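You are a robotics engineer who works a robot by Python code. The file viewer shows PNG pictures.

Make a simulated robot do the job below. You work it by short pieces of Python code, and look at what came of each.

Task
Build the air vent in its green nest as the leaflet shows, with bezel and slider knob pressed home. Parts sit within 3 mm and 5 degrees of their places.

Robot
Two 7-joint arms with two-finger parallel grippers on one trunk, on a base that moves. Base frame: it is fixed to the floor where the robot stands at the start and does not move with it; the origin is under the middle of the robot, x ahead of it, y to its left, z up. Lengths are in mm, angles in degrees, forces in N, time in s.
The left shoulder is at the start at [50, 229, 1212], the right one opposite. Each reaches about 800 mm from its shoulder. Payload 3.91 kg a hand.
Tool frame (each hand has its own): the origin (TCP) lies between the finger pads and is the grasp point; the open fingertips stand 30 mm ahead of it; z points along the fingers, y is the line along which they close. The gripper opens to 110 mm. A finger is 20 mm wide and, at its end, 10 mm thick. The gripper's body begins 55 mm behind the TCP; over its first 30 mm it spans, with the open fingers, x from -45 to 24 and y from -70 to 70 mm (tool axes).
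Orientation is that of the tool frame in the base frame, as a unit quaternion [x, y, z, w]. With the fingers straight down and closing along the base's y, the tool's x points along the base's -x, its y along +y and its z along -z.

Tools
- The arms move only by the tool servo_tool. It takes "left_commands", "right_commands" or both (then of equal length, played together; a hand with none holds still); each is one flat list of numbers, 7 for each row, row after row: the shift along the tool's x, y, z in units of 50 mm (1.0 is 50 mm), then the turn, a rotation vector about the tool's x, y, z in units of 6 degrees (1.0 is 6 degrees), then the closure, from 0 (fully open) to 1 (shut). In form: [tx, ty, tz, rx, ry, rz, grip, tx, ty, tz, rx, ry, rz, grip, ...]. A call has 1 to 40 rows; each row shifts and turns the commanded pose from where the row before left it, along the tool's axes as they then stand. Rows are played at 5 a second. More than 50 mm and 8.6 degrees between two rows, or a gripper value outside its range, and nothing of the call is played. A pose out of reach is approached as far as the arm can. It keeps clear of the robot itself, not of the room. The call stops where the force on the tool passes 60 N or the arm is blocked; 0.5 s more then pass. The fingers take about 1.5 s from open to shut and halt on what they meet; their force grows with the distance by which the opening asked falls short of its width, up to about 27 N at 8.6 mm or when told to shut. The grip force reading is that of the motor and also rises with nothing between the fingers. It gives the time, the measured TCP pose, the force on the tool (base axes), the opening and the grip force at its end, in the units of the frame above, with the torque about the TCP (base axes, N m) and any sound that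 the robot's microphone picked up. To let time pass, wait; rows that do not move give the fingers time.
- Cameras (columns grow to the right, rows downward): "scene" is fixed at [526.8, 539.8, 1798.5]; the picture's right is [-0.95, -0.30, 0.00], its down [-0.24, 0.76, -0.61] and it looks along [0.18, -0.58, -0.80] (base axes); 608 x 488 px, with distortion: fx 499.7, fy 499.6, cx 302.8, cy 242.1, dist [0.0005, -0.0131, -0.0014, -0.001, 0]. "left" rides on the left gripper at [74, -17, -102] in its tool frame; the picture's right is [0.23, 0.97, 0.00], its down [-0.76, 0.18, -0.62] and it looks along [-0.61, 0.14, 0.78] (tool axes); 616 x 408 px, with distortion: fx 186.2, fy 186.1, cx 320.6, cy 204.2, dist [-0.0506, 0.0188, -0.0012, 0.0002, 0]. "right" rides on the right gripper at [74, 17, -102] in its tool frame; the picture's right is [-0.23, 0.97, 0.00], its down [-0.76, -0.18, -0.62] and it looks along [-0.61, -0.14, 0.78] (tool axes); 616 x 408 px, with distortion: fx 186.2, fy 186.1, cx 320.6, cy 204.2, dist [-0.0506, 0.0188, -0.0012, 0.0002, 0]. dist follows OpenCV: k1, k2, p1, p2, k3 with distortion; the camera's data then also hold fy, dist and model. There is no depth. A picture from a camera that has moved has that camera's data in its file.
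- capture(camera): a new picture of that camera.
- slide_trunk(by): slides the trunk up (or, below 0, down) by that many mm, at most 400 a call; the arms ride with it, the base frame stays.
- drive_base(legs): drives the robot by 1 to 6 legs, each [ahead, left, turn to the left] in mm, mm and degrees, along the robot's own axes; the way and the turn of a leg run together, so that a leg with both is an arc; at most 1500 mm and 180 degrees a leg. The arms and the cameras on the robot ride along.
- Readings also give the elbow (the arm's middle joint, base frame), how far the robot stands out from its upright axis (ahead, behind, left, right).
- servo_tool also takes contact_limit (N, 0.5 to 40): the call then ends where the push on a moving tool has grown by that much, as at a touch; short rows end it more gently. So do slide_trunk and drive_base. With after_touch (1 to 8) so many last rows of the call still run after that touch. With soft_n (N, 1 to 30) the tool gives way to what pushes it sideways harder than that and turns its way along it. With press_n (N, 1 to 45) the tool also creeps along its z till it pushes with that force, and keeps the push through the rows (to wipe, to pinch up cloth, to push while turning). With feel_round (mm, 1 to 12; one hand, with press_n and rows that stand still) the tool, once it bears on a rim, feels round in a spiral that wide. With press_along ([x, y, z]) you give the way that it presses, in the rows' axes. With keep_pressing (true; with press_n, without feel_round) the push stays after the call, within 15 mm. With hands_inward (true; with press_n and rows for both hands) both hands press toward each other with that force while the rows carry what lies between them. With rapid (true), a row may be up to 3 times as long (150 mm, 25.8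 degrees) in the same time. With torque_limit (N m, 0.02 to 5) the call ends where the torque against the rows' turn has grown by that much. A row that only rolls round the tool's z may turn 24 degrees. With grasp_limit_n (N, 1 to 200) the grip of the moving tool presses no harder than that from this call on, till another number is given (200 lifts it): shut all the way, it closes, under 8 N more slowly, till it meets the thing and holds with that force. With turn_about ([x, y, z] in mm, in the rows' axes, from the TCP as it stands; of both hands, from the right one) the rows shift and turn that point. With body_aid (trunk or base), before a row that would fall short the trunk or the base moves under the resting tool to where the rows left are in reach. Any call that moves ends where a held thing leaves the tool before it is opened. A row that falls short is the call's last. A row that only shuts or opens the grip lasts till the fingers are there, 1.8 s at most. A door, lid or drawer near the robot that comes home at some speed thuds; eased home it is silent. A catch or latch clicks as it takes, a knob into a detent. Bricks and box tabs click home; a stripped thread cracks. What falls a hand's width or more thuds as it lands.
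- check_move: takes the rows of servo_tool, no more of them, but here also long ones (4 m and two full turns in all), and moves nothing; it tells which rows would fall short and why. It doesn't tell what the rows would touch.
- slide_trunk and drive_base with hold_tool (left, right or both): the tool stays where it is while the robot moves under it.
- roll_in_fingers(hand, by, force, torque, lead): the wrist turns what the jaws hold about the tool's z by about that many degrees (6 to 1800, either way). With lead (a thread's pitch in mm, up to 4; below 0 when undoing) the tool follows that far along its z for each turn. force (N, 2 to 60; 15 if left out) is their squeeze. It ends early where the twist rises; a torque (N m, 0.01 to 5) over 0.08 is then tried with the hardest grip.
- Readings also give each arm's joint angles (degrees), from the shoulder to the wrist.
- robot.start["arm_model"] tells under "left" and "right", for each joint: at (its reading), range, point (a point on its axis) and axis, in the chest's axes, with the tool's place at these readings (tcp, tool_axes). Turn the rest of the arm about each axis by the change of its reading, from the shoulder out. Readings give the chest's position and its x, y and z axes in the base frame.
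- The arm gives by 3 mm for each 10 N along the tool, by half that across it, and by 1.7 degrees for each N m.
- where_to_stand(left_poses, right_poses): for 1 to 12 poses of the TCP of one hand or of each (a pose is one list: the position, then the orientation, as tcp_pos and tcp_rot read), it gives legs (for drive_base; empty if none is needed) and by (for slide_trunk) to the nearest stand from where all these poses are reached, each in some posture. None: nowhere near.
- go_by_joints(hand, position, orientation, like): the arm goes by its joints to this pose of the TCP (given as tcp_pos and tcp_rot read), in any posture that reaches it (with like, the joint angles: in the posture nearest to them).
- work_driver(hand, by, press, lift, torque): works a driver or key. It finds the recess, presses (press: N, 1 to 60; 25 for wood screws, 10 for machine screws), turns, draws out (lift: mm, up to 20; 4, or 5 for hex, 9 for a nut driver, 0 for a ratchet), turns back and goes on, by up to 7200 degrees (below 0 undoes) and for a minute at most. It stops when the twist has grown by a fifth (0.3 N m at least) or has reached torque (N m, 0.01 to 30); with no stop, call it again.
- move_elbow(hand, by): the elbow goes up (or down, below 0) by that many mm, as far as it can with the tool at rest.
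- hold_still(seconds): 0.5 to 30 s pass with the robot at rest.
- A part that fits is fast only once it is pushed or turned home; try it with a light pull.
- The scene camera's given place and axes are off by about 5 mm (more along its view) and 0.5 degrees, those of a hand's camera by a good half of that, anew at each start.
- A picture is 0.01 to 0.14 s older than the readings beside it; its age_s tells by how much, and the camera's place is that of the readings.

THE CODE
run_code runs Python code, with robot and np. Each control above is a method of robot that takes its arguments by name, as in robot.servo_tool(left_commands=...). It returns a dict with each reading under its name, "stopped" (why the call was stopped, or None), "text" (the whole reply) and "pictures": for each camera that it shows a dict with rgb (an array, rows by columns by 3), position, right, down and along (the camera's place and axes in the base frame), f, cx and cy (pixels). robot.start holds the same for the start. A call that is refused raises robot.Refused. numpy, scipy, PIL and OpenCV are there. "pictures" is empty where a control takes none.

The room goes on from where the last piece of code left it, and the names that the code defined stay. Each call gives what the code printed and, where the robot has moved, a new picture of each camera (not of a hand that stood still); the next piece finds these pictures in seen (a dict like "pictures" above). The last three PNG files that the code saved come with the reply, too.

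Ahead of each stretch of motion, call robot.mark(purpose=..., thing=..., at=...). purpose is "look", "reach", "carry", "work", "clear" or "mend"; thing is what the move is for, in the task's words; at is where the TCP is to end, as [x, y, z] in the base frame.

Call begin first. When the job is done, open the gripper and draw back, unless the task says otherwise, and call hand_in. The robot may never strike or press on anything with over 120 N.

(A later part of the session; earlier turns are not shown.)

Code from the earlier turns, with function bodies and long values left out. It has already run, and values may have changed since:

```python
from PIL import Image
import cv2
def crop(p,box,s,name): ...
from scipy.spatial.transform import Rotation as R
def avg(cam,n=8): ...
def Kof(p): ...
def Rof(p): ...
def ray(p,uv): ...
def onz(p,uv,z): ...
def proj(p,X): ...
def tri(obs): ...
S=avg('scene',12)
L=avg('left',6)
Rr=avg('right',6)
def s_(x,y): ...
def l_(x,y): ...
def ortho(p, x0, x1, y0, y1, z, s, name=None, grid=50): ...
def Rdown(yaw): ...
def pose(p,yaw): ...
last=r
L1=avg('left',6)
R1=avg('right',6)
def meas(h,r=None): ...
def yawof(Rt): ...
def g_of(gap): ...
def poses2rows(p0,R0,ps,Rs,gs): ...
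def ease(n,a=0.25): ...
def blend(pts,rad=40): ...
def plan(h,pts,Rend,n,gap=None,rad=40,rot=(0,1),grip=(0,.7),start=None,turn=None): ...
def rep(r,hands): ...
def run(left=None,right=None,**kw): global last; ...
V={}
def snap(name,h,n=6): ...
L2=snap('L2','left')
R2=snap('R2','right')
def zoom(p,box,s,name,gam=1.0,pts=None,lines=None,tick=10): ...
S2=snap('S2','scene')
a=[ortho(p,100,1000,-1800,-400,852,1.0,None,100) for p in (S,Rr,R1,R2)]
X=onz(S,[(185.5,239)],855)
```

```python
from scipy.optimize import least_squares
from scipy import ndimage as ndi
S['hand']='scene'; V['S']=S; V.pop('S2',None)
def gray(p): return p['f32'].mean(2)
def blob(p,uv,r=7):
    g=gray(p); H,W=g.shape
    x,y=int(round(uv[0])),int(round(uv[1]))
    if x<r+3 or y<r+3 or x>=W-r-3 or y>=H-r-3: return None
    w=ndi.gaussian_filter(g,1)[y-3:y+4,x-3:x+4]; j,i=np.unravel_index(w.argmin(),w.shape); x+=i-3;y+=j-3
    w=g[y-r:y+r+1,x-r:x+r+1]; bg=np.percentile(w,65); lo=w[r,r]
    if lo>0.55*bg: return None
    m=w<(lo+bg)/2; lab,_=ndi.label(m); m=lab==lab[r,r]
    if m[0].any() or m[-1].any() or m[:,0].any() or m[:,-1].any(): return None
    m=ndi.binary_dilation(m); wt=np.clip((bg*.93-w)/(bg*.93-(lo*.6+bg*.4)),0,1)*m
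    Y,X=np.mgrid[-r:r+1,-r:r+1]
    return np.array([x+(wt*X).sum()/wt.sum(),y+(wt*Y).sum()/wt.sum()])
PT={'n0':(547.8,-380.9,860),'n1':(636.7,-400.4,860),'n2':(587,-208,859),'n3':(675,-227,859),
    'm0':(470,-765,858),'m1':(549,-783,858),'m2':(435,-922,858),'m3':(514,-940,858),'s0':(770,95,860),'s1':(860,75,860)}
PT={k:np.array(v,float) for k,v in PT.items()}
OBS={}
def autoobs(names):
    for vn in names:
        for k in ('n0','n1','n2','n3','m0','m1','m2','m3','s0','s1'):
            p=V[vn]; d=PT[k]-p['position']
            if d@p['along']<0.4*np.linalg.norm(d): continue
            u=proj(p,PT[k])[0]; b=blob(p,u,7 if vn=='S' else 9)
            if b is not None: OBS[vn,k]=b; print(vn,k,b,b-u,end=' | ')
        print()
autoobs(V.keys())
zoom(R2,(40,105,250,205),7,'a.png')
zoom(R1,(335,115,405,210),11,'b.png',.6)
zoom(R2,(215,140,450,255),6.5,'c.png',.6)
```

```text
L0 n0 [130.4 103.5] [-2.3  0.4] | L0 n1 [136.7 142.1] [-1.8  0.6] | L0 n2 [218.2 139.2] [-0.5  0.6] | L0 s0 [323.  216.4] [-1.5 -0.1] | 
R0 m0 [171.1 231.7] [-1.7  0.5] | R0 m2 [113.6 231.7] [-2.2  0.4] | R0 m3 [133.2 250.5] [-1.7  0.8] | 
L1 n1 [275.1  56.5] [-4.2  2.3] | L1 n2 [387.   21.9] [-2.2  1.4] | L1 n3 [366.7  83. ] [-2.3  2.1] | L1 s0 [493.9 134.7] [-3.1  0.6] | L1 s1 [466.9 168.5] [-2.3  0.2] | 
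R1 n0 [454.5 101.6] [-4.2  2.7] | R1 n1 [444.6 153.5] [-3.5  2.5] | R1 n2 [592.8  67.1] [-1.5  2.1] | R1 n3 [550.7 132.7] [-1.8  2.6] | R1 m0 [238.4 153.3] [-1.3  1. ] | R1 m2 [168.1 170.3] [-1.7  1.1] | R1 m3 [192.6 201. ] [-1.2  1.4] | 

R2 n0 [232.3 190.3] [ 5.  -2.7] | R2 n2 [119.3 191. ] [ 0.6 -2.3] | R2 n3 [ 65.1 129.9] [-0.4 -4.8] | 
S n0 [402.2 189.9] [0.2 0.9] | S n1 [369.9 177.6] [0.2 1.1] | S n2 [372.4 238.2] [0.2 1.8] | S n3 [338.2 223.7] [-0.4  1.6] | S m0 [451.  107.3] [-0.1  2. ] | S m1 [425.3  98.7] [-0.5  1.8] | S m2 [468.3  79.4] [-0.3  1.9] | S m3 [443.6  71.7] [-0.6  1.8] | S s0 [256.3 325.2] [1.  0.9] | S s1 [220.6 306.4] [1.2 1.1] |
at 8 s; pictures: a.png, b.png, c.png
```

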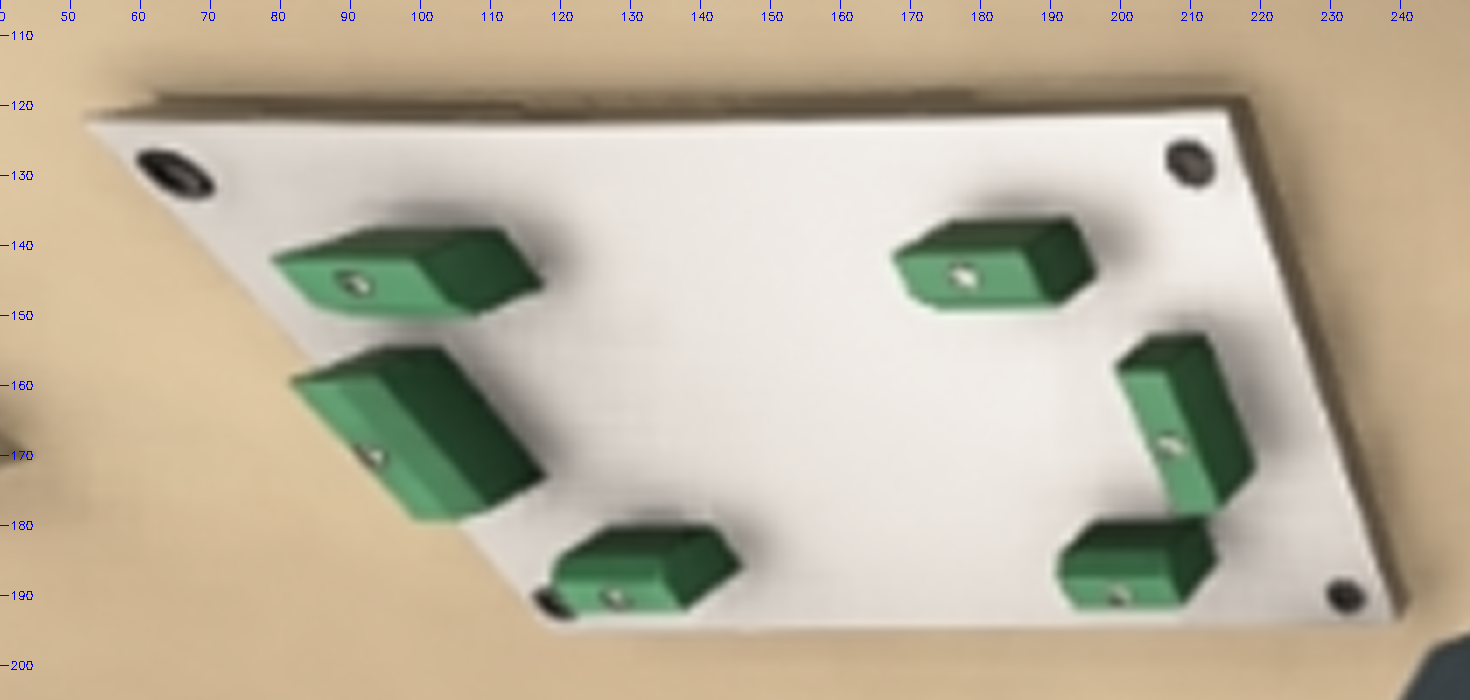

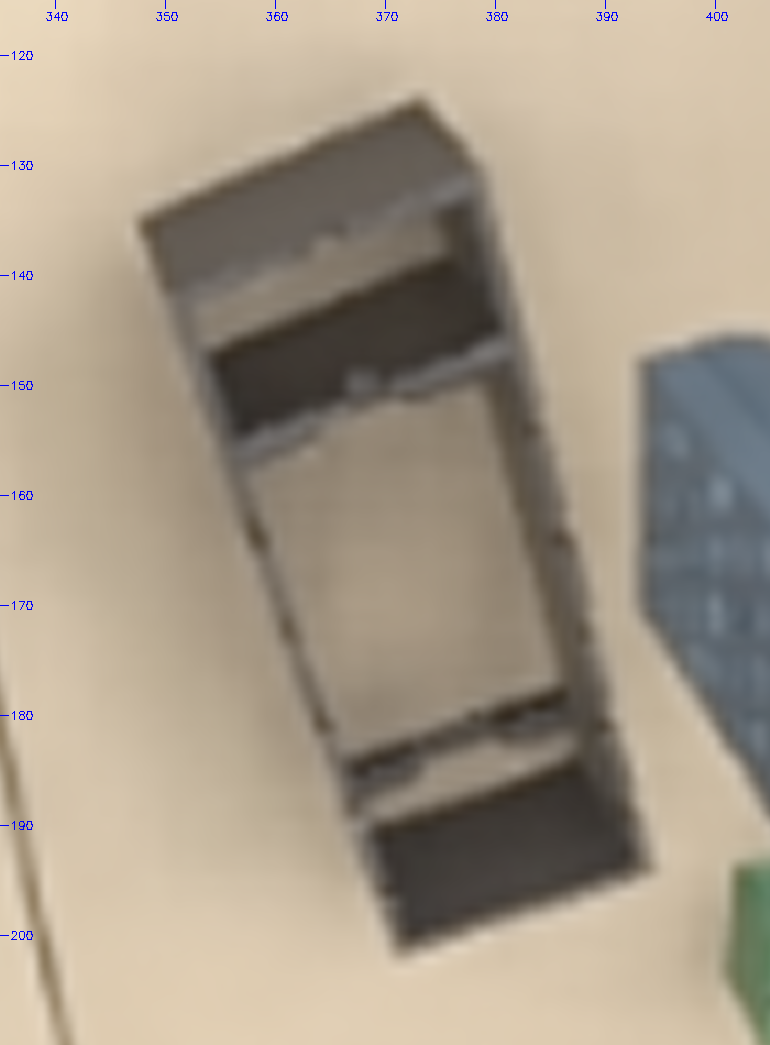

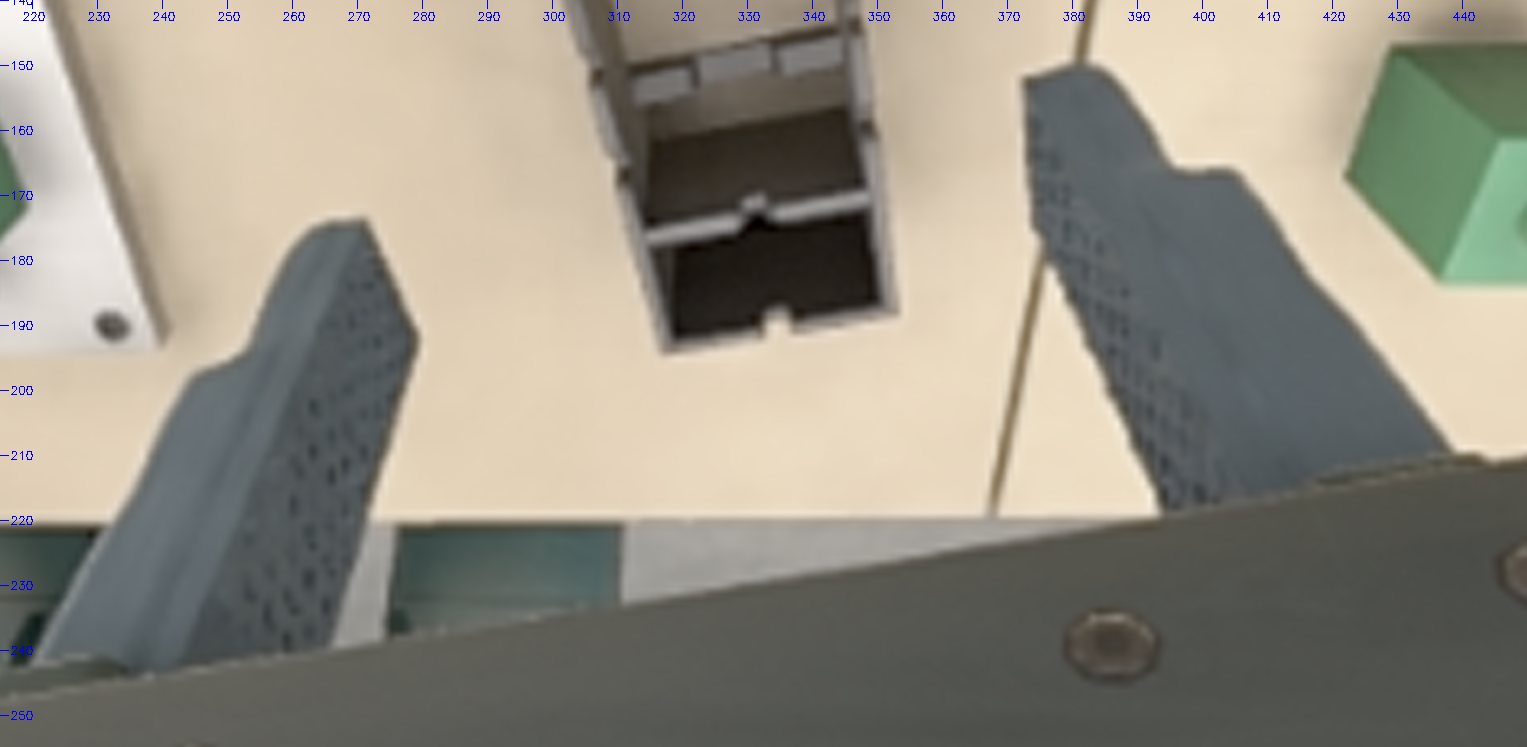

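```python
def add(vn,org,s,d,off=0.):
    for k,v in d.items(): OBS[vn,k]=np.array(org,float)+np.array(v,float)/s-off
OBS.pop(('R2','n2'))
add('R2',(40,105),7,dict(bfl=(355,284),bl=(373,456),bnl=(616,598),bnr=(1120,596),br=(1171,444),bfr=(963,276),n1=(1190,163)))
add('R1',(416,40),7,dict(bnr=(478,470),br=(329,640),bfr=(397,749),bfl=(872,655),bl=(1087,477),bnl=(1051,334)),.45)
add('L1',(150,0),5,dict(bnr=(760,6),br=(670,123),bfr=(727,267),bfl=(1014,352),bl=(1110,262),bnl=(1082,118)),.4)
add('R2',(265,50),8,dict(hfl=(150,186),hfr=(577,74),hnr=(707,1105),hnl=(416,1156)))
add('R1',(335,115),11,dict(hfl=(655,872),hfr=(397,956),hnl=(485,170),hnr=(168,297)))
add('S',(260,110),6,dict(hfr=(680,113),hnr=(976,177)),.42)
add('L1',(150,0),5,dict(hfr=(185,386)),.4)
FING=[('right',79.1,1,-1,(215+368/6.5,140+219/6.5)),('right',79.1,-1,-1,(215+420/6.5,140+340/6.5)),('right',79.1,1,1,(215+1023/6.5,140+77/6.5)),('right',79.1,-1,1,(215+1034/6.5,140+225/6.5)),
('right',110,1,1,(335+640/11,115+358/11)),('right',110,-1,1,(335+640/11,115+615/11)),
('left',40,1,-1,(200+684/7,80+545/7)),('left',40,1,1,(200+1043/7,80+622/7)),('left',40,-1,1,(200+995/7,80+765/7)),('left',110,1,1,(380+100/11,170+85/11)),('left',110,-1,1,(380,170+275/11)),
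('left',110,1,-1,(1008/4-.4,40+435/4-.4)),('left',110,-1,-1,(1009/4-.4,40+528/4-.4))]
def prep():
    global MT,MR
    MT={'left':np.array([74,-17.1,-102.4]),'right':np.array([74,17.1,-102.4])};MR={}
    for p in V.values():
        if 'pos0' not in p: p['pos0']=np.array(p['position']); p['R0']=R.from_matrix(Rof(p))
    for h in MT:
        MR[h]=R.concatenate([p['Rt'].inv()*p['R0'] for p in V.values() if p['hand']==h]).mean()
    for p in V.values():
        h=p['hand']
        if h=='scene': continue
        Ra=p['R0']*MR[h].inv(); p['Rm']=R.concatenate([Ra,p['Rt']]).mean()
        p['tm']=(p['tcp']+p['pos0']-Ra.apply(MT[h]))/2
def setcam(p,pos,Rc):
    M=Rc.as_matrix(); p['position']=pos; p['right'],p['down'],p['along']=M[:,0],M[:,1],M[:,2]
CT={}
def BA(verbose=True):
    prep()
    cnt={}
    for vn,k in OBS: cnt[k]=cnt.get(k,0)+1
    ks=[k for k in cnt if cnt[k]>1]; vs=[v for v in V if V[v]['hand']!='scene']
    for k in ks:
        if k not in PT: PT[k]=tri([(V[vn],u) for (vn,kk),u in OBS.items() if kk==k])[0]
    byv={vn:[k for k in ks if (vn,k) in OBS] for vn in V}
    def unpack(x):
        for i,h in enumerate(('left','right')):
            c=dict(V['L0']); setcam(c,MT[h]+x[6*i:6*i+3],R.from_rotvec(x[6*i+3:6*i+6],degrees=True)*MR[h]); CT[h]=c; c['Rc']=R.from_matrix(Rof(c))
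        for p in V.values():
            if p['hand']=='scene': setcam(p,p['pos0']+x[12:15],R.from_rotvec(x[15:18],degrees=True)*p['R0'])
        for i,vn in enumerate(vs):
            p=V[vn]; d=x[21+6*i:27+6*i]; c=CT[p['hand']]
            p['t']=p['tm']+d[:3]; p['R']=R.from_rotvec(d[3:],degrees=True)*p['Rm']; p['d']=d
            setcam(p,p['t']+p['R'].apply(c['position']),p['R']*c['Rc'])
        o=21+6*len(vs)
        for i,k in enumerate(ks): PT[k]=x[o+3*i:o+3*i+3].copy()
    def f(x):
        unpack(x); r=[x[:18]/np.array([2,2,2,.25,.25,.25]*2+[6,6,6,.5,.5,.5]),x[18:21]/[1,1,.5],x[21:21+6*len(vs)]/np.tile([.6,.6,.6,.07,.07,.07],len(vs))]
        for vn,kk in byv.items():
            if kk: r.append(((proj(V[vn],[PT[k] for k in kk])-[OBS[vn,k] for k in kk])/np.array([.15 if k[1:].isdigit() and k[0] in 'nms' else .35 for k in kk])[:,None]).ravel())
        for h,g,sx,sy,u in FING: r.append((proj(CT[h],[sx*(10+x[18]),sy*(g/2+x[20]),30+x[19]])[0]-u)/.5)
        r.append(np.diff([PT[k][2] for k in ('n0','n1','n2','n3')])/.05); r.append(np.diff([PT[k][2] for k in ('m0','m1','m2','m3') if k in ks])/.05)
        r.append(np.diff([PT[k][2] for k in ('bfl','bl','bnl','bnr','br','bfr')])/.05)
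        return np.concatenate(r)
    x0=np.r_[np.zeros(21+6*len(vs)),np.concatenate([PT[k] for k in ks])]
    s=least_squares(f,x0,loss='soft_l1',f_scale=2); unpack(s.x)
    sd=np.sqrt(np.diag(np.linalg.inv(s.jac.T@s.jac)))
    print('cost',round(s.cost,1),'dof',len(s.fun)-len(x0)); print('L',s.x[:6].round(2).tolist(),sd[:6].round(2).tolist());print('R',s.x[6:12].round(2).tolist(),sd[6:12].round(2).tolist());print('S',s.x[12:18],'fing',s.x[18:21])
    if verbose:
        for vn in vs: print(vn,V[vn]['d'].round(2).tolist())
        for k in ks: print(k,PT[k],end='; ')
        print()
    for (vn,k),u in OBS.items():
        if k in ks:
            e=proj(V[vn],PT[k])[0]-u
            if np.abs(e).max()>.6: print('res',vn,k,e)
    if verbose: print([ (proj(CT[h],[sx*(10+s.x[18]),sy*(g/2+s.x[20]),30+s.x[19]])[0]-u).round(1).tolist() for h,g,sx,sy,u in FING])
BA()
```

```text
cost 15.6 dof 99
L [-0.82, -0.38, -1.02, 0.02, 0.07, 0.19] [0.58, 0.34, 0.97, 0.09, 0.13, 0.09]
R [-1.72, -1.89, 0.15, 0.06, 0.12, -0.06] [0.51, 0.27, 0.96, 0.06, 0.11, 0.09]
S [ 0.1  0.6  2.2 -0.3 -0.2 -0.1] fing [-0.2  0.3  0.7]
L0 [-0.1, -0.13, 0.2, -0.01, -0.0, -0.02]
R0 [0.19, 0.19, -0.05, 0.0, -0.01, 0.03]
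L1 [-0.11, 0.26, -0.3, 0.01, 0.01, 0.02]
R1 [0.0, -0.09, 0.2, 0.01, -0.0, -0.02]
L2 [0.0, -0.0, 0.0, -0.0, -0.0, 0.0]
R2 [0.02, -0.23, -0.08, 0.0, -0.02, -0.02]
n0 [ 549.7 -389.1  859.3]; n1 [ 639.6 -408.7  859.3]; n2 [ 588.9 -211.3  859.3]; s0 [772.7  88.9 859. ]; m0 [ 471.2 -769.7  858.8]; m2 [ 436.3 -928.1  858.8]; m3 [ 516.7 -946.3  858.8]; n3 [ 678.5 -231.3  859.3]; s1 [862.4  69.  859.2]; bfl [ 657.8 -264.1  876.3]; bl [ 630.6 -233.5  876.3]; bnl [ 593.3 -250.   876.3]; bnr [ 569.9 -355.2  876.3]; br [ 597.2 -386.1  876.3]; bfr [ 634.6 -369.6  876.3]; hfl [ 671.3 -521.5  887.8]; hfr [ 670.3 -570.8  887.8]; hnr [ 531.1 -567.7  887. ]; hnl [ 532.4 -518.7  887.8]; 
[[-0.3, -0.2], [0.4, 0.6], [-0.1, 0.1], [-0.3, -0.2], [0.1, 0.1], [-0.0, -0.3], [0.2, 0.2], [0.2, 0.0], [-0.1, -0.6], [0.2, -0.2], [-0.4, 1.1], [0.0, 0.2], [-0.3, -0.3]]
at 8 s; pictures: none, as the robot has not moved
```

```python
class Fr:
    def __init__(s,o,yaw): s.o=np.array([o[0],o[1],0.]); s.yaw=yaw; s.R=R.from_euler('z',yaw,degrees=True)
    def w(s,p): return s.R.apply(np.array(p,float))+s.o
    def l(s,p): return s.R.inv().apply(np.array(p,float)-s.o)
def plane(p,f,ar,br,s,gam=1.,tick=10,name=None,dots=True):
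    # f(a,b)->world; a runs left to right over ar, b top to bottom over br
    A=np.linspace(ar[0],ar[1],int(abs(ar[1]-ar[0])*s)+1);B=np.linspace(br[0],br[1],int(abs(br[1]-br[0])*s)+1)
    a,b=np.meshgrid(A,B); uv=proj(p,f(a.ravel(),b.ravel())).astype(np.float32)
    src=((np.clip(p['f32'],0,255)/255)**gam*255).astype(np.float32)
    im=np.clip(cv2.remap(src,uv[:,0].reshape(a.shape),uv[:,1].reshape(a.shape),cv2.INTER_CUBIC),0,255).astype(np.uint8)
    ta=[t for t in range(-1200,1200,tick) if min(ar)<=t<=max(ar)];tb=[t for t in range(-1200,1200,tick) if min(br)<=t<=max(br)]
    for t in ta:
        c=int(round(abs(t-ar[0])*s)); cv2.line(im,(c,0),(c,7),(0,0,255),1); cv2.putText(im,str(t),(c-10,19),0,.38,(0,0,255),1)
        if dots:
            for q in tb: cv2.circle(im,(c,int(round(abs(q-br[0])*s))),1,(255,0,0),-1)
    for t in tb:
        c=int(round(abs(t-br[0])*s)); cv2.line(im,(0,c),(7,c),(0,0,255),1); cv2.putText(im,str(t),(9,c+4),0,.38,(0,0,255),1)
    if name: Image.fromarray(im).save(name)
    return im
def top(p,F,z,vr,ur,s,**k): return plane(p,lambda a,b:F.w(np.c_[b,a,np.full(a.size,z)]),vr,ur,s,**k)
def save(ims,name,ax=0): Image.fromarray(np.concatenate(ims,ax)).save(name)
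def nestframe():
    d=PT['n2']-PT['n0']+PT['n3']-PT['n1']
    return Fr(np.mean([PT[k] for k in ('n0','n1','n2','n3','bfl','bl','bnl','bnr','br','bfr')],0),np.degrees(np.arctan2(d[1],d[0]))-90)
N=nestframe();print(N.o,N.yaw)
Hs=Fr((601.3,-544.7),-91.2)
save([top(R2,Hs,887.7,(80,-80),(32,-32),8,gam=.6),top(R2,Hs,856,(80,-80),(32,-32),8,gam=.6)],'a.png')
save([top(p,N,858,(100,-100),(45,-45),5.5) for p in (R2,R1,L1)],'b.png')
side=lambda u:(lambda a,b:Hs.w(np.c_[np.full(a.size,u),a,b]))
save([plane(L,side(-24.6),(80,-80),(900,845),8,gam=.6),plane(L,side(24.6),(80,-80),(900,845),8,gam=.6),plane(S,side(-24.6),(80,-80),(900,845),8,gam=.6)],'c.png')
print('rib seat corner',[Hs.l(tri([(R2,(265+a[0]/8,50+a[1]/8)),(R1,(335+b[0]/11,115+b[1]/11))])[0]) for a,b in (((342,270),(505,745)),((460,238),(422,777)))])
print('bottom',Hs.l(onz(R1,[(335+424/11,115+97/11),(335+135/11,115+222/11)],850)))
```

```text
[ 614.  -309.9    0. ] -12.412651440286965
rib seat corner [array([ -8. ,  54.4, 854.8]), array([  8.7,  54.7, 855.4])]
bottom [[-24.2 -69.9 850. ]
 [ 25.5 -69.5 850. ]]
at 8 s; pictures: a.png, b.png, c.png
```

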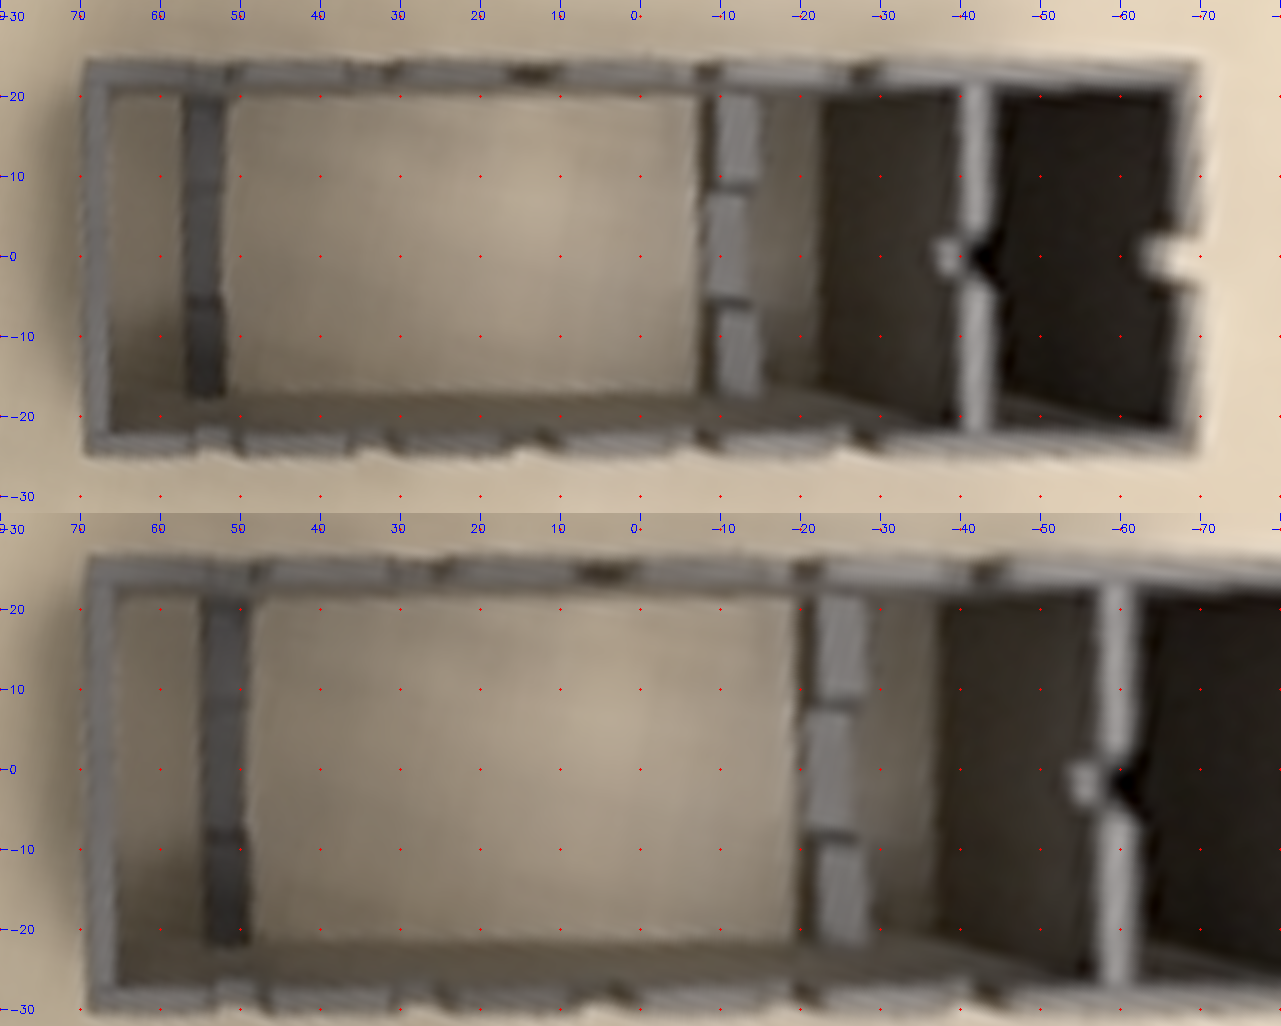

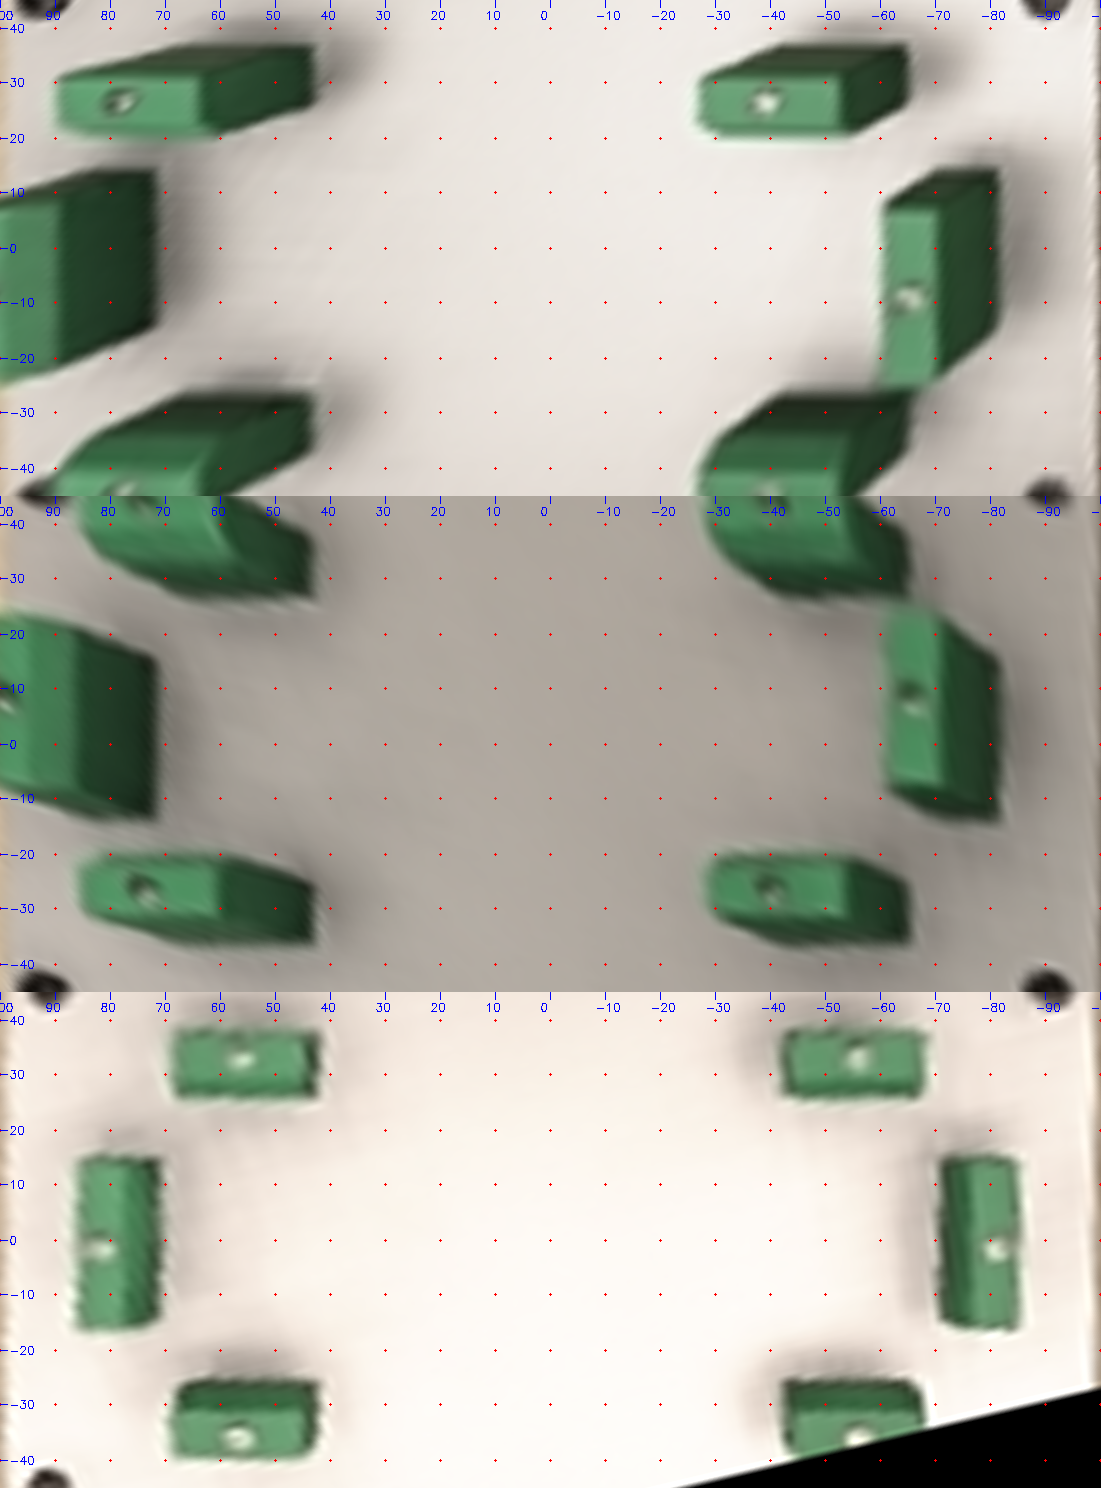

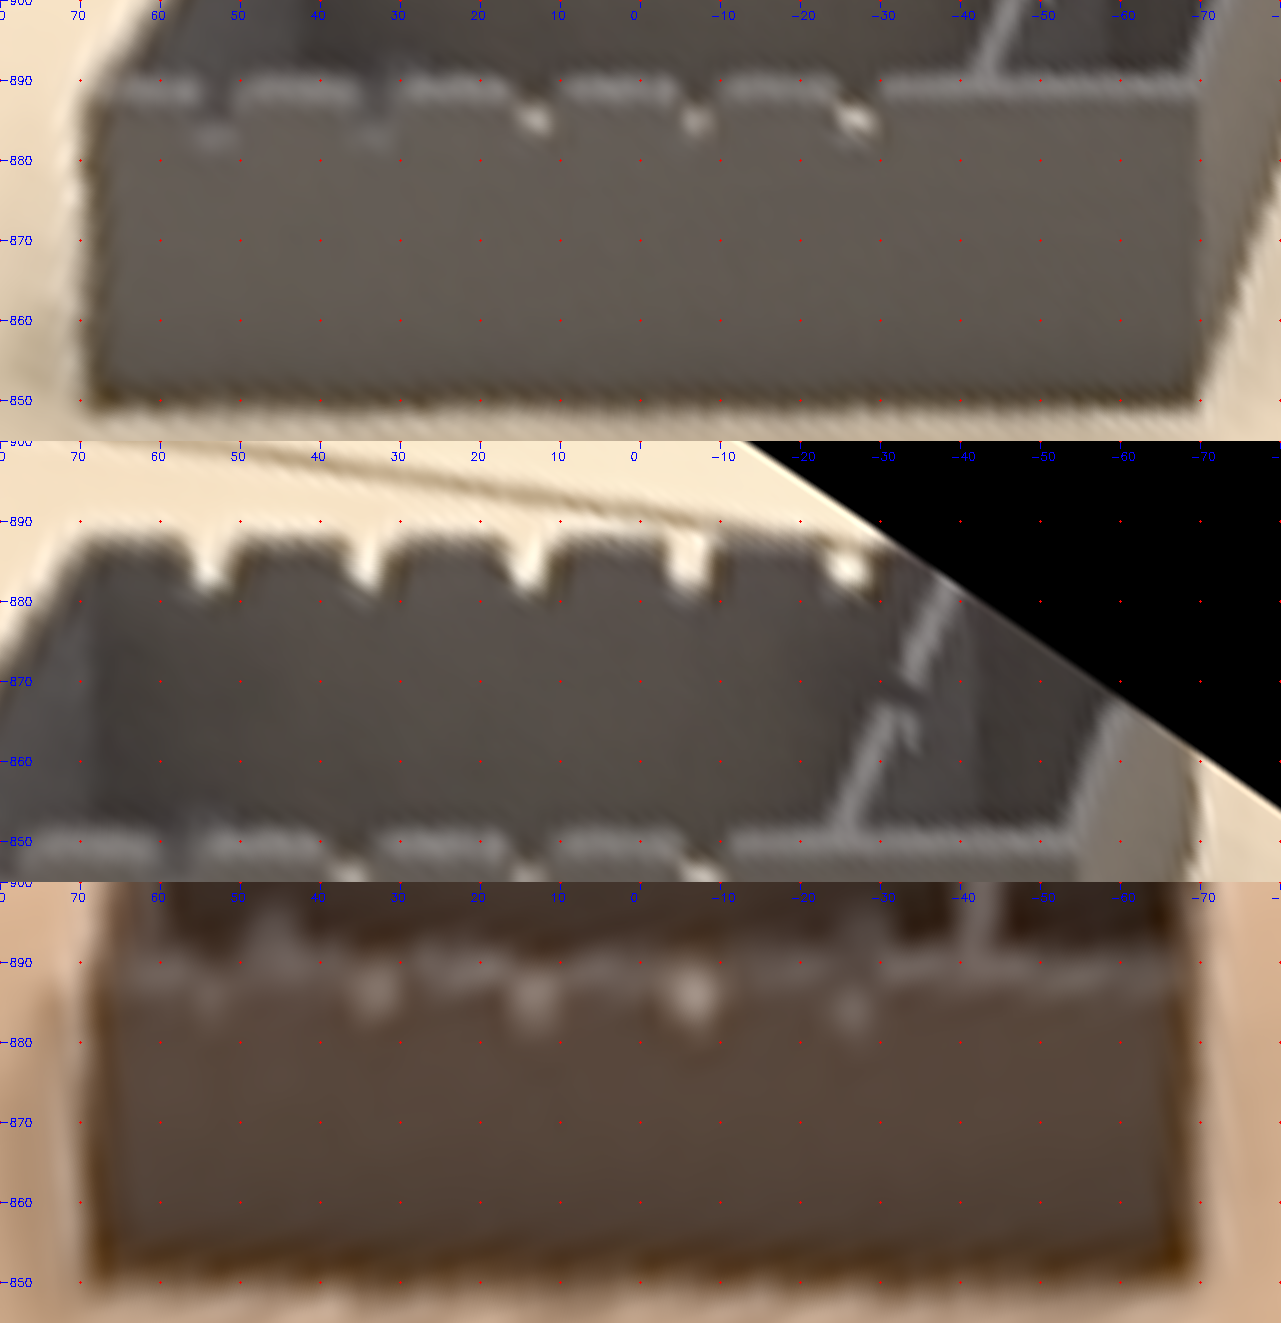

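```python
def view(name,h,n=6):
    p=snap(name,h,n); p['pos0']=np.array(p['position']); p['R0']=R.from_matrix(Rof(p))
    if h=='scene':
        for k in ('position','right','down','along'): p[k]=S[k]
        V.pop(name); return p
    Ra=p['R0']*MR[h].inv(); p['Rm']=R.concatenate([Ra,p['Rt']]).mean(); p['tm']=(p['tcp']+p['pos0']-Ra.apply(MT[h]))/2
    setpose(p,p['tm'],p['Rm']); print(name,'tm',p['tm'],'N',N.l(p['tm']),'ypr',yawof(p['Rm']).round(2).tolist()); return p
def setpose(p,t,Rt):
    c=CT[p['hand']]; p['t'],p['R']=t,Rt; setcam(p,t+Rt.apply(c['position']),Rt*c['Rc'])
def st(p): return p['t'],p['R']
def griprow(gap): return [0.]*6+[g_of(gap)]
tgt=[601.3,-544.7,895]
robot.mark(purpose='reach',thing='vent housing',at=tgt)
r=run(right=plan('right',[tgt],-181.2,7,gap=66,start=st(R2),grip=(0,1))+griprow(66)+griprow(0))
R3=view('R3','right')
```

```text
t 10.9 stopped: None chest [264.3, -236.6, 1213.2]
right [ 601.9 -543.5  894.8] ypr [178.51, 0.0, 0.34] F [-0.8, -0.6, 0.3] M [0.03, -0.03, 0.01] gap 49.7 gf 26.9 q [-64.1, 144.7, 28.7, 114.0, -85.4, 41.2, 54.4]
  > left_mean force: [0.01, -0.05, 0.07]
  > right_mean force: [0.0, 0.02, 0.21]
  > right joints allow a turn about the tool's z of: [120.0, -220.0]
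R3 tm [ 600.9 -544.1  894.8] N [  37.6 -231.5  894.8] ypr [178.51, -0.05, 0.28]
at 11 s; pictures: scene, right
```

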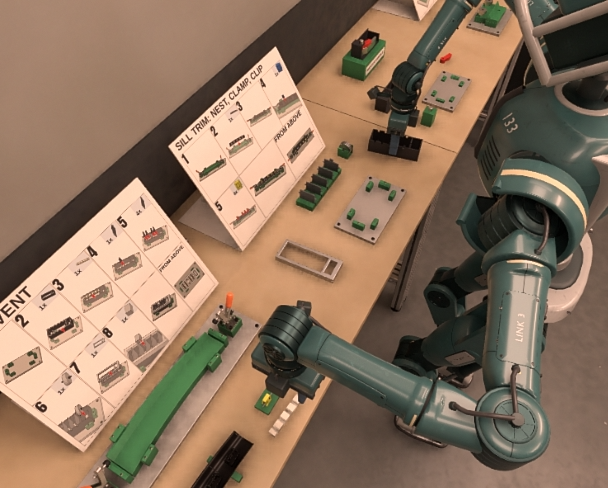

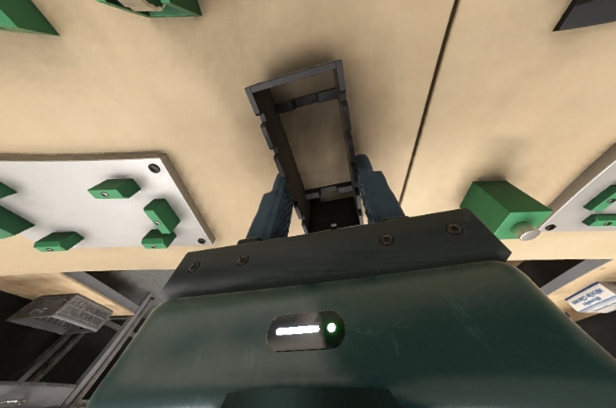

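```python
print(last['right_elbow'],last['left_elbow'])
Hh=Fr(R3['t'],-91.5)
save([top(R3,Hh,887.8,(80,-80),(32,-32),8,gam=.6),top(R3,Hh,857,(80,-80),(32,-32),8,gam=.6)],'a.png')
zoom(R3,(235,50,405,240),7,'b.png',.55)
tg=N.w([0,0,932])
rr=plan('right',[(601,-544,945),N.w([0,-20,945]),tg],N.yaw-90,14,start=st(R3),rot=(.1,.92),rad=25)
print(robot.check_move(right_commands=rr)['text'])
```

```text
[463.6, -690.7, 1310.7] [350.8, 285.6, 1181.3]
right hand would fall short: row 7, 8, 9, 10, 11, 12, 13, 14 (row 7: joint 1, 2 at its end (1 is at the shoulder); short by 18.0 mm and 6.0 degrees; another posture of the arm reaches the last pose; with body_aid the robot looks for a place from which the rows are in reach)
at 11 s; pictures: scene, a.png, b.png
```

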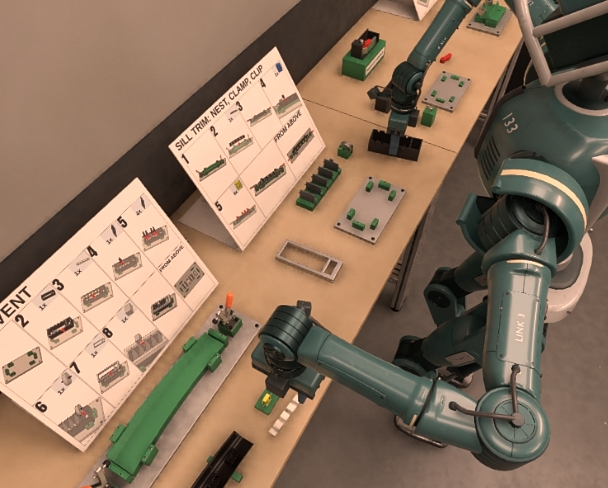

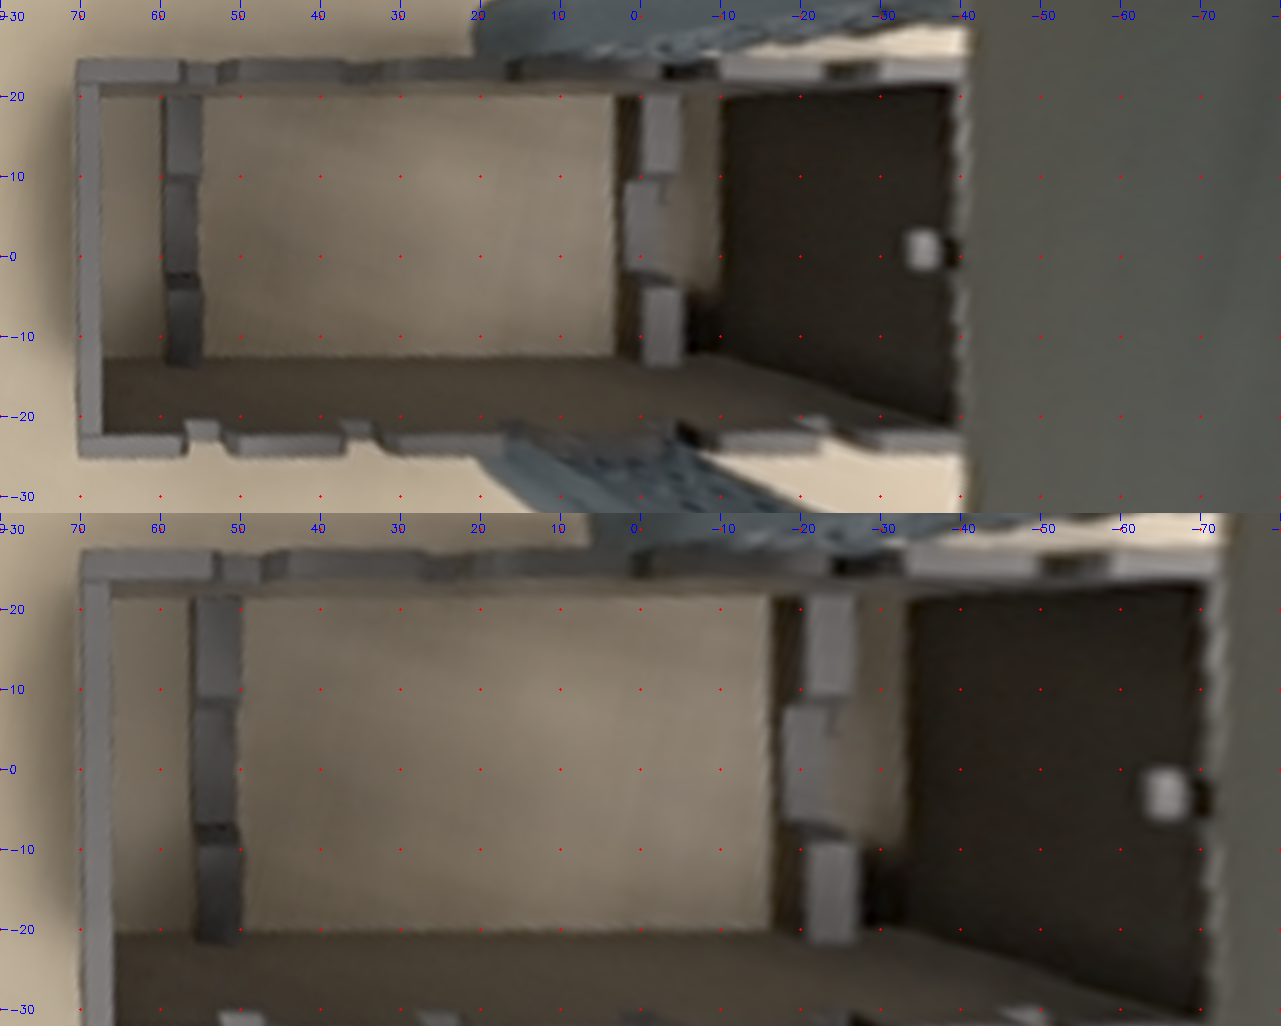

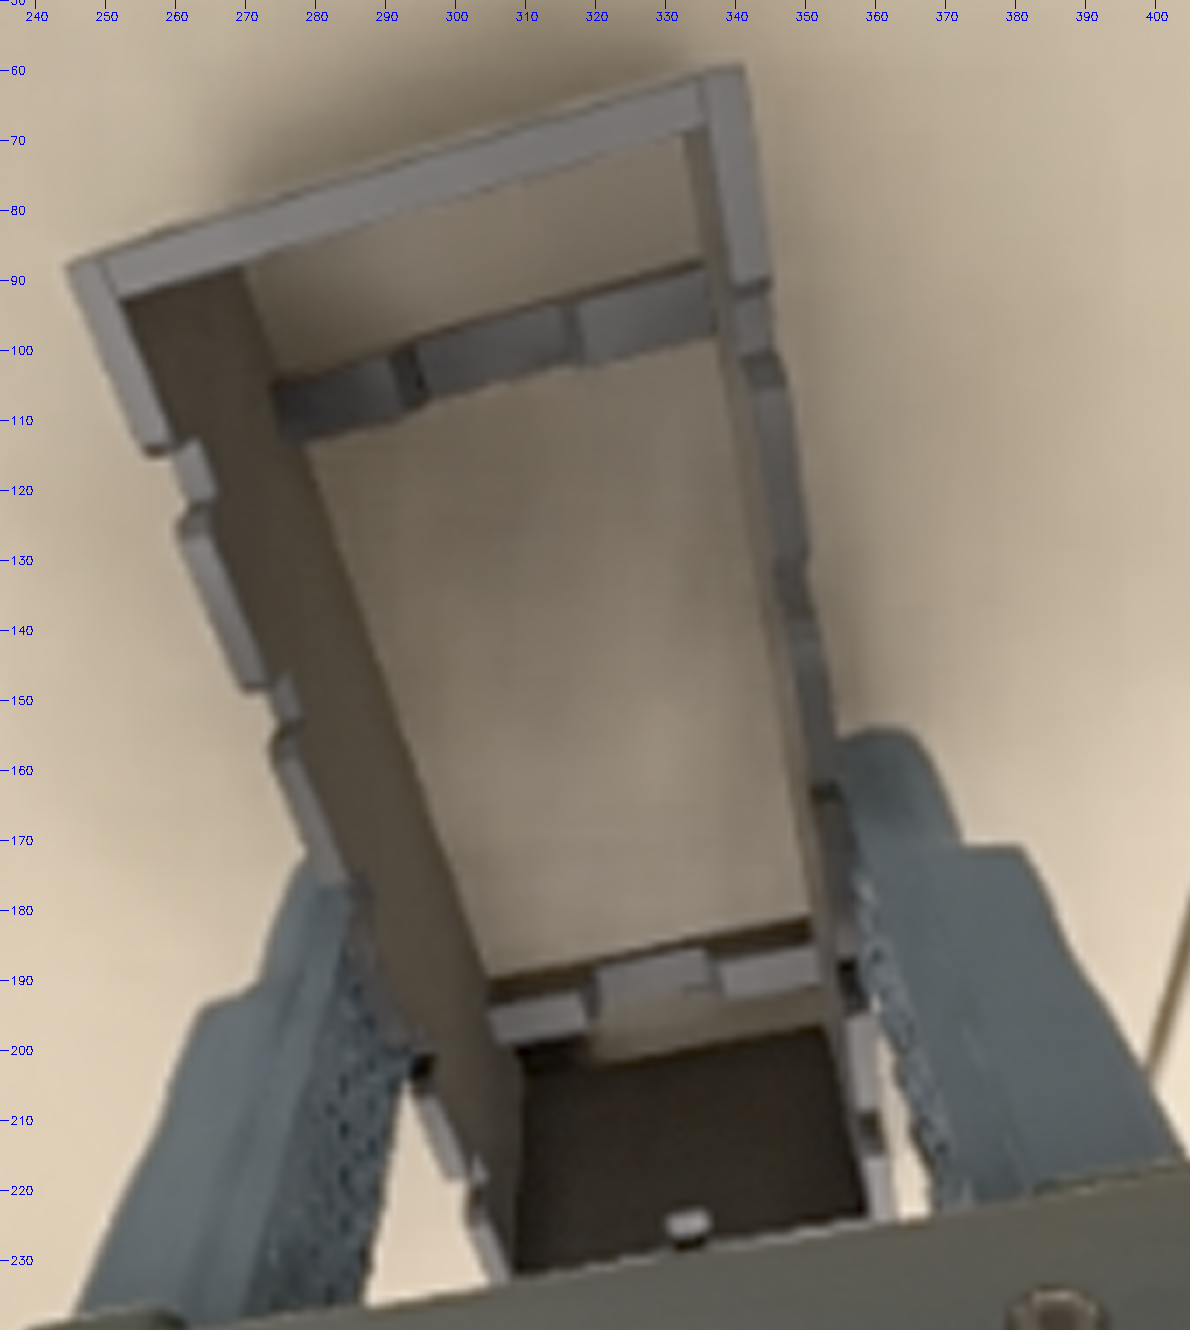

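```python
AM=robot.start['arm_model']
def chest(): return np.array(last['chest position']),np.array(last['chest axes']).T
def fk(h,q,ch=None):
    m=AM[h]; T=np.eye(3); t=np.zeros(3); pts=[]
    for i in range(7):
        p=np.array(m['point'][i]); a=np.array(m['axis'][i]); a=a/np.linalg.norm(a)
        pts.append(T@p+t)
        Ri=R.from_rotvec(a*(q[i]-m['at'][i]),degrees=True).as_matrix()
        t=T@(p-Ri@p)+t; T=T@Ri
    c,C=ch or chest()
    return C@(T@np.array(m['tcp'])+t)+c,R.from_matrix(C@T@np.array(m['tool_axes']).T),np.array(pts)@C.T+c
def ik(h,p,Rt,q0,ez=None,ch=None):
    lo,hi=np.array(AM[h]['range']).T
    def f(q):
        a,b,pts=fk(h,q,ch); return np.r_[a-p,(b*Rt.inv()).as_rotvec(degrees=True)*5,(q-q0)*.003,0 if ez is None else (pts[3][2]-ez)*.05]
    s=least_squares(f,np.clip(q0,lo+1,hi-1),bounds=(lo,hi)); return s.x,np.linalg.norm(s.fun[:6])
q=np.array(last['right_joint angles']);print(fk('right',q)[0],fk('left',last['left_joint angles'])[0],L2['t'])
qa,e=ik('right',np.array([601,-544,1000]),Rdown(-181.5),q);print(qa,e)
for ez in (1000,1050,1100,1150,1200):
  for yaw in (-102.4,):
    qb,e=ik('right',N.w([0,0,1000]),Rdown(yaw),np.array([70,40,-70,100,-80,90,0.]),ez)
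    print(ez,qb,round(e,1))
    print('   ',[ (fk('right',qa+(qb-qa)*t)[0].round(0).tolist(),round(np.degrees(np.arccos(-fk('right',qa+(qb-qa)*t)[1].as_matrix()[2,2])))) for t in (.2,.4,.6,.8)])
```

```text
[ 600.7 -543.4  894.9] [646.7 239.3 989.6] [646.8 239.7 989.2]
[-48.7 138.   33.4 119.1 -72.8  54.9  46.1] 8.452623791512033e-05
1000 [  60.7   11.5  -65.1  109.7 -113.3  115.    -3. ] 0.2
    [([554.0, -690.0, 1017.0], 3), ([513.0, -698.0, 959.0], 8), ([545.0, -594.0, 910.0], 20), ([598.0, -444.0, 931.0], 20)]
1050 [  60.7   11.5  -65.2  109.6 -113.2  115.    -3. ] 0.1
    [([554.0, -690.0, 1017.0], 3), ([513.0, -698.0, 959.0], 8), ([545.0, -594.0, 910.0], 20), ([599.0, -444.0, 931.0], 20)]
1100 [  67.1   14.   -71.5  109.6 -107.7  108.6   -0.4] 0.0
    [([556.0, -689.0, 1019.0], 3), ([520.0, -693.0, 964.0], 10), ([555.0, -585.0, 919.0], 22), ([604.0, -434.0, 942.0], 22)]
1150 [ 77.4  16.3 -81.8 109.6 -99.9  98.3   2.2] 0.0
    [([558.0, -687.0, 1023.0], 4), ([531.0, -685.0, 970.0], 14), ([572.0, -567.0, 933.0], 27), ([613.0, -415.0, 960.0], 24)]
1200 [ 87.6  16.9 -91.9 109.6 -93.   88.3   3.3] 0.0
    [([561.0, -686.0, 1025.0], 6), ([542.0, -675.0, 974.0], 18), ([589.0, -546.0, 947.0], 31), ([619.0, -392.0, 976.0], 28)]
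at 11 s; pictures: none, as the robot has not moved
```

```python
qa,e=ik('right',np.array([605,-520,1060]),Rdown(-170),q);print(qa,e)
qb,e=ik('right',N.w([0,0,1020]),Rdown(-102.4),np.array([70,40,-70,100,-80,90,0.]),1200);print(qb)
print('   ',[ (fk('right',qa+(qb-qa)*t)[0].round(0).tolist(),round(np.degrees(np.arccos(-fk('right',qa+(qb-qa)*t)[1].as_matrix()[2,2])))) for t in (.2,.3,.4,.5,.6,.7,.8)])
robot.mark(purpose='carry',thing='vent housing',at=list(N.w([0,0,903])))
r=run(right=plan('right',[(601,-544,950),(605,-520,1060)],-170,6,start=st(R3),rot=(.3,1)))
if r['stopped'] is None and r['right_tcp_pos'][2]>1050:
    r=robot.go_by_joints(hand='right',position=list(map(float,N.w([0,0,1020]))),orientation=list(map(float,Rdown(-102.4).as_quat())),like=list(map(float,qb))); last=r; rep(r,['right'])
    R4=view('R4','right')
```

```text
[-44.3 138.1  41.4 118.9 -65.9  64.   35.1] 0.00012816542891962016
[ 87.4  16.9 -88.  109.8 -91.9  92.    3.3]
    [([569.0, -668.0, 1079.0], 7), ([550.0, -689.0, 1056.0], 12), ([549.0, -673.0, 1023.0], 20), ([568.0, -625.0, 996.0], 27), ([594.0, -555.0, 986.0], 32), ([615.0, -477.0, 991.0], 33), ([622.0, -402.0, 1004.0], 28)]
t 12.5 stopped: None chest [264.4, -234.8, 1212.4]
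right [ 605.6 -520.4 1060.1] ypr [-169.67, -0.01, 0.11] F [-0.4, -0.5, -0.1] M [-0.01, -0.01, 0.0] gap 49.7 gf 26.8 q [-45.5, 137.0, 43.5, 118.9, -67.0, 65.6, 35.6]
  > right joints allow a turn about the tool's z of: [140.0, -210.0]
Traceback (most recent call last):
  File "code23", line 8, in <module>
    r=robot.go_by_joints(hand='right',position=list(map(float,N.w([0,0,1020]))),orientation=list(map(float,Rdown(-102.4).as_quat())),like=list(map(float,qb))); last=r; rep(r,['right'])
Refused: it found no way there; nothing moved
at 13 s; pictures: scene, right
```

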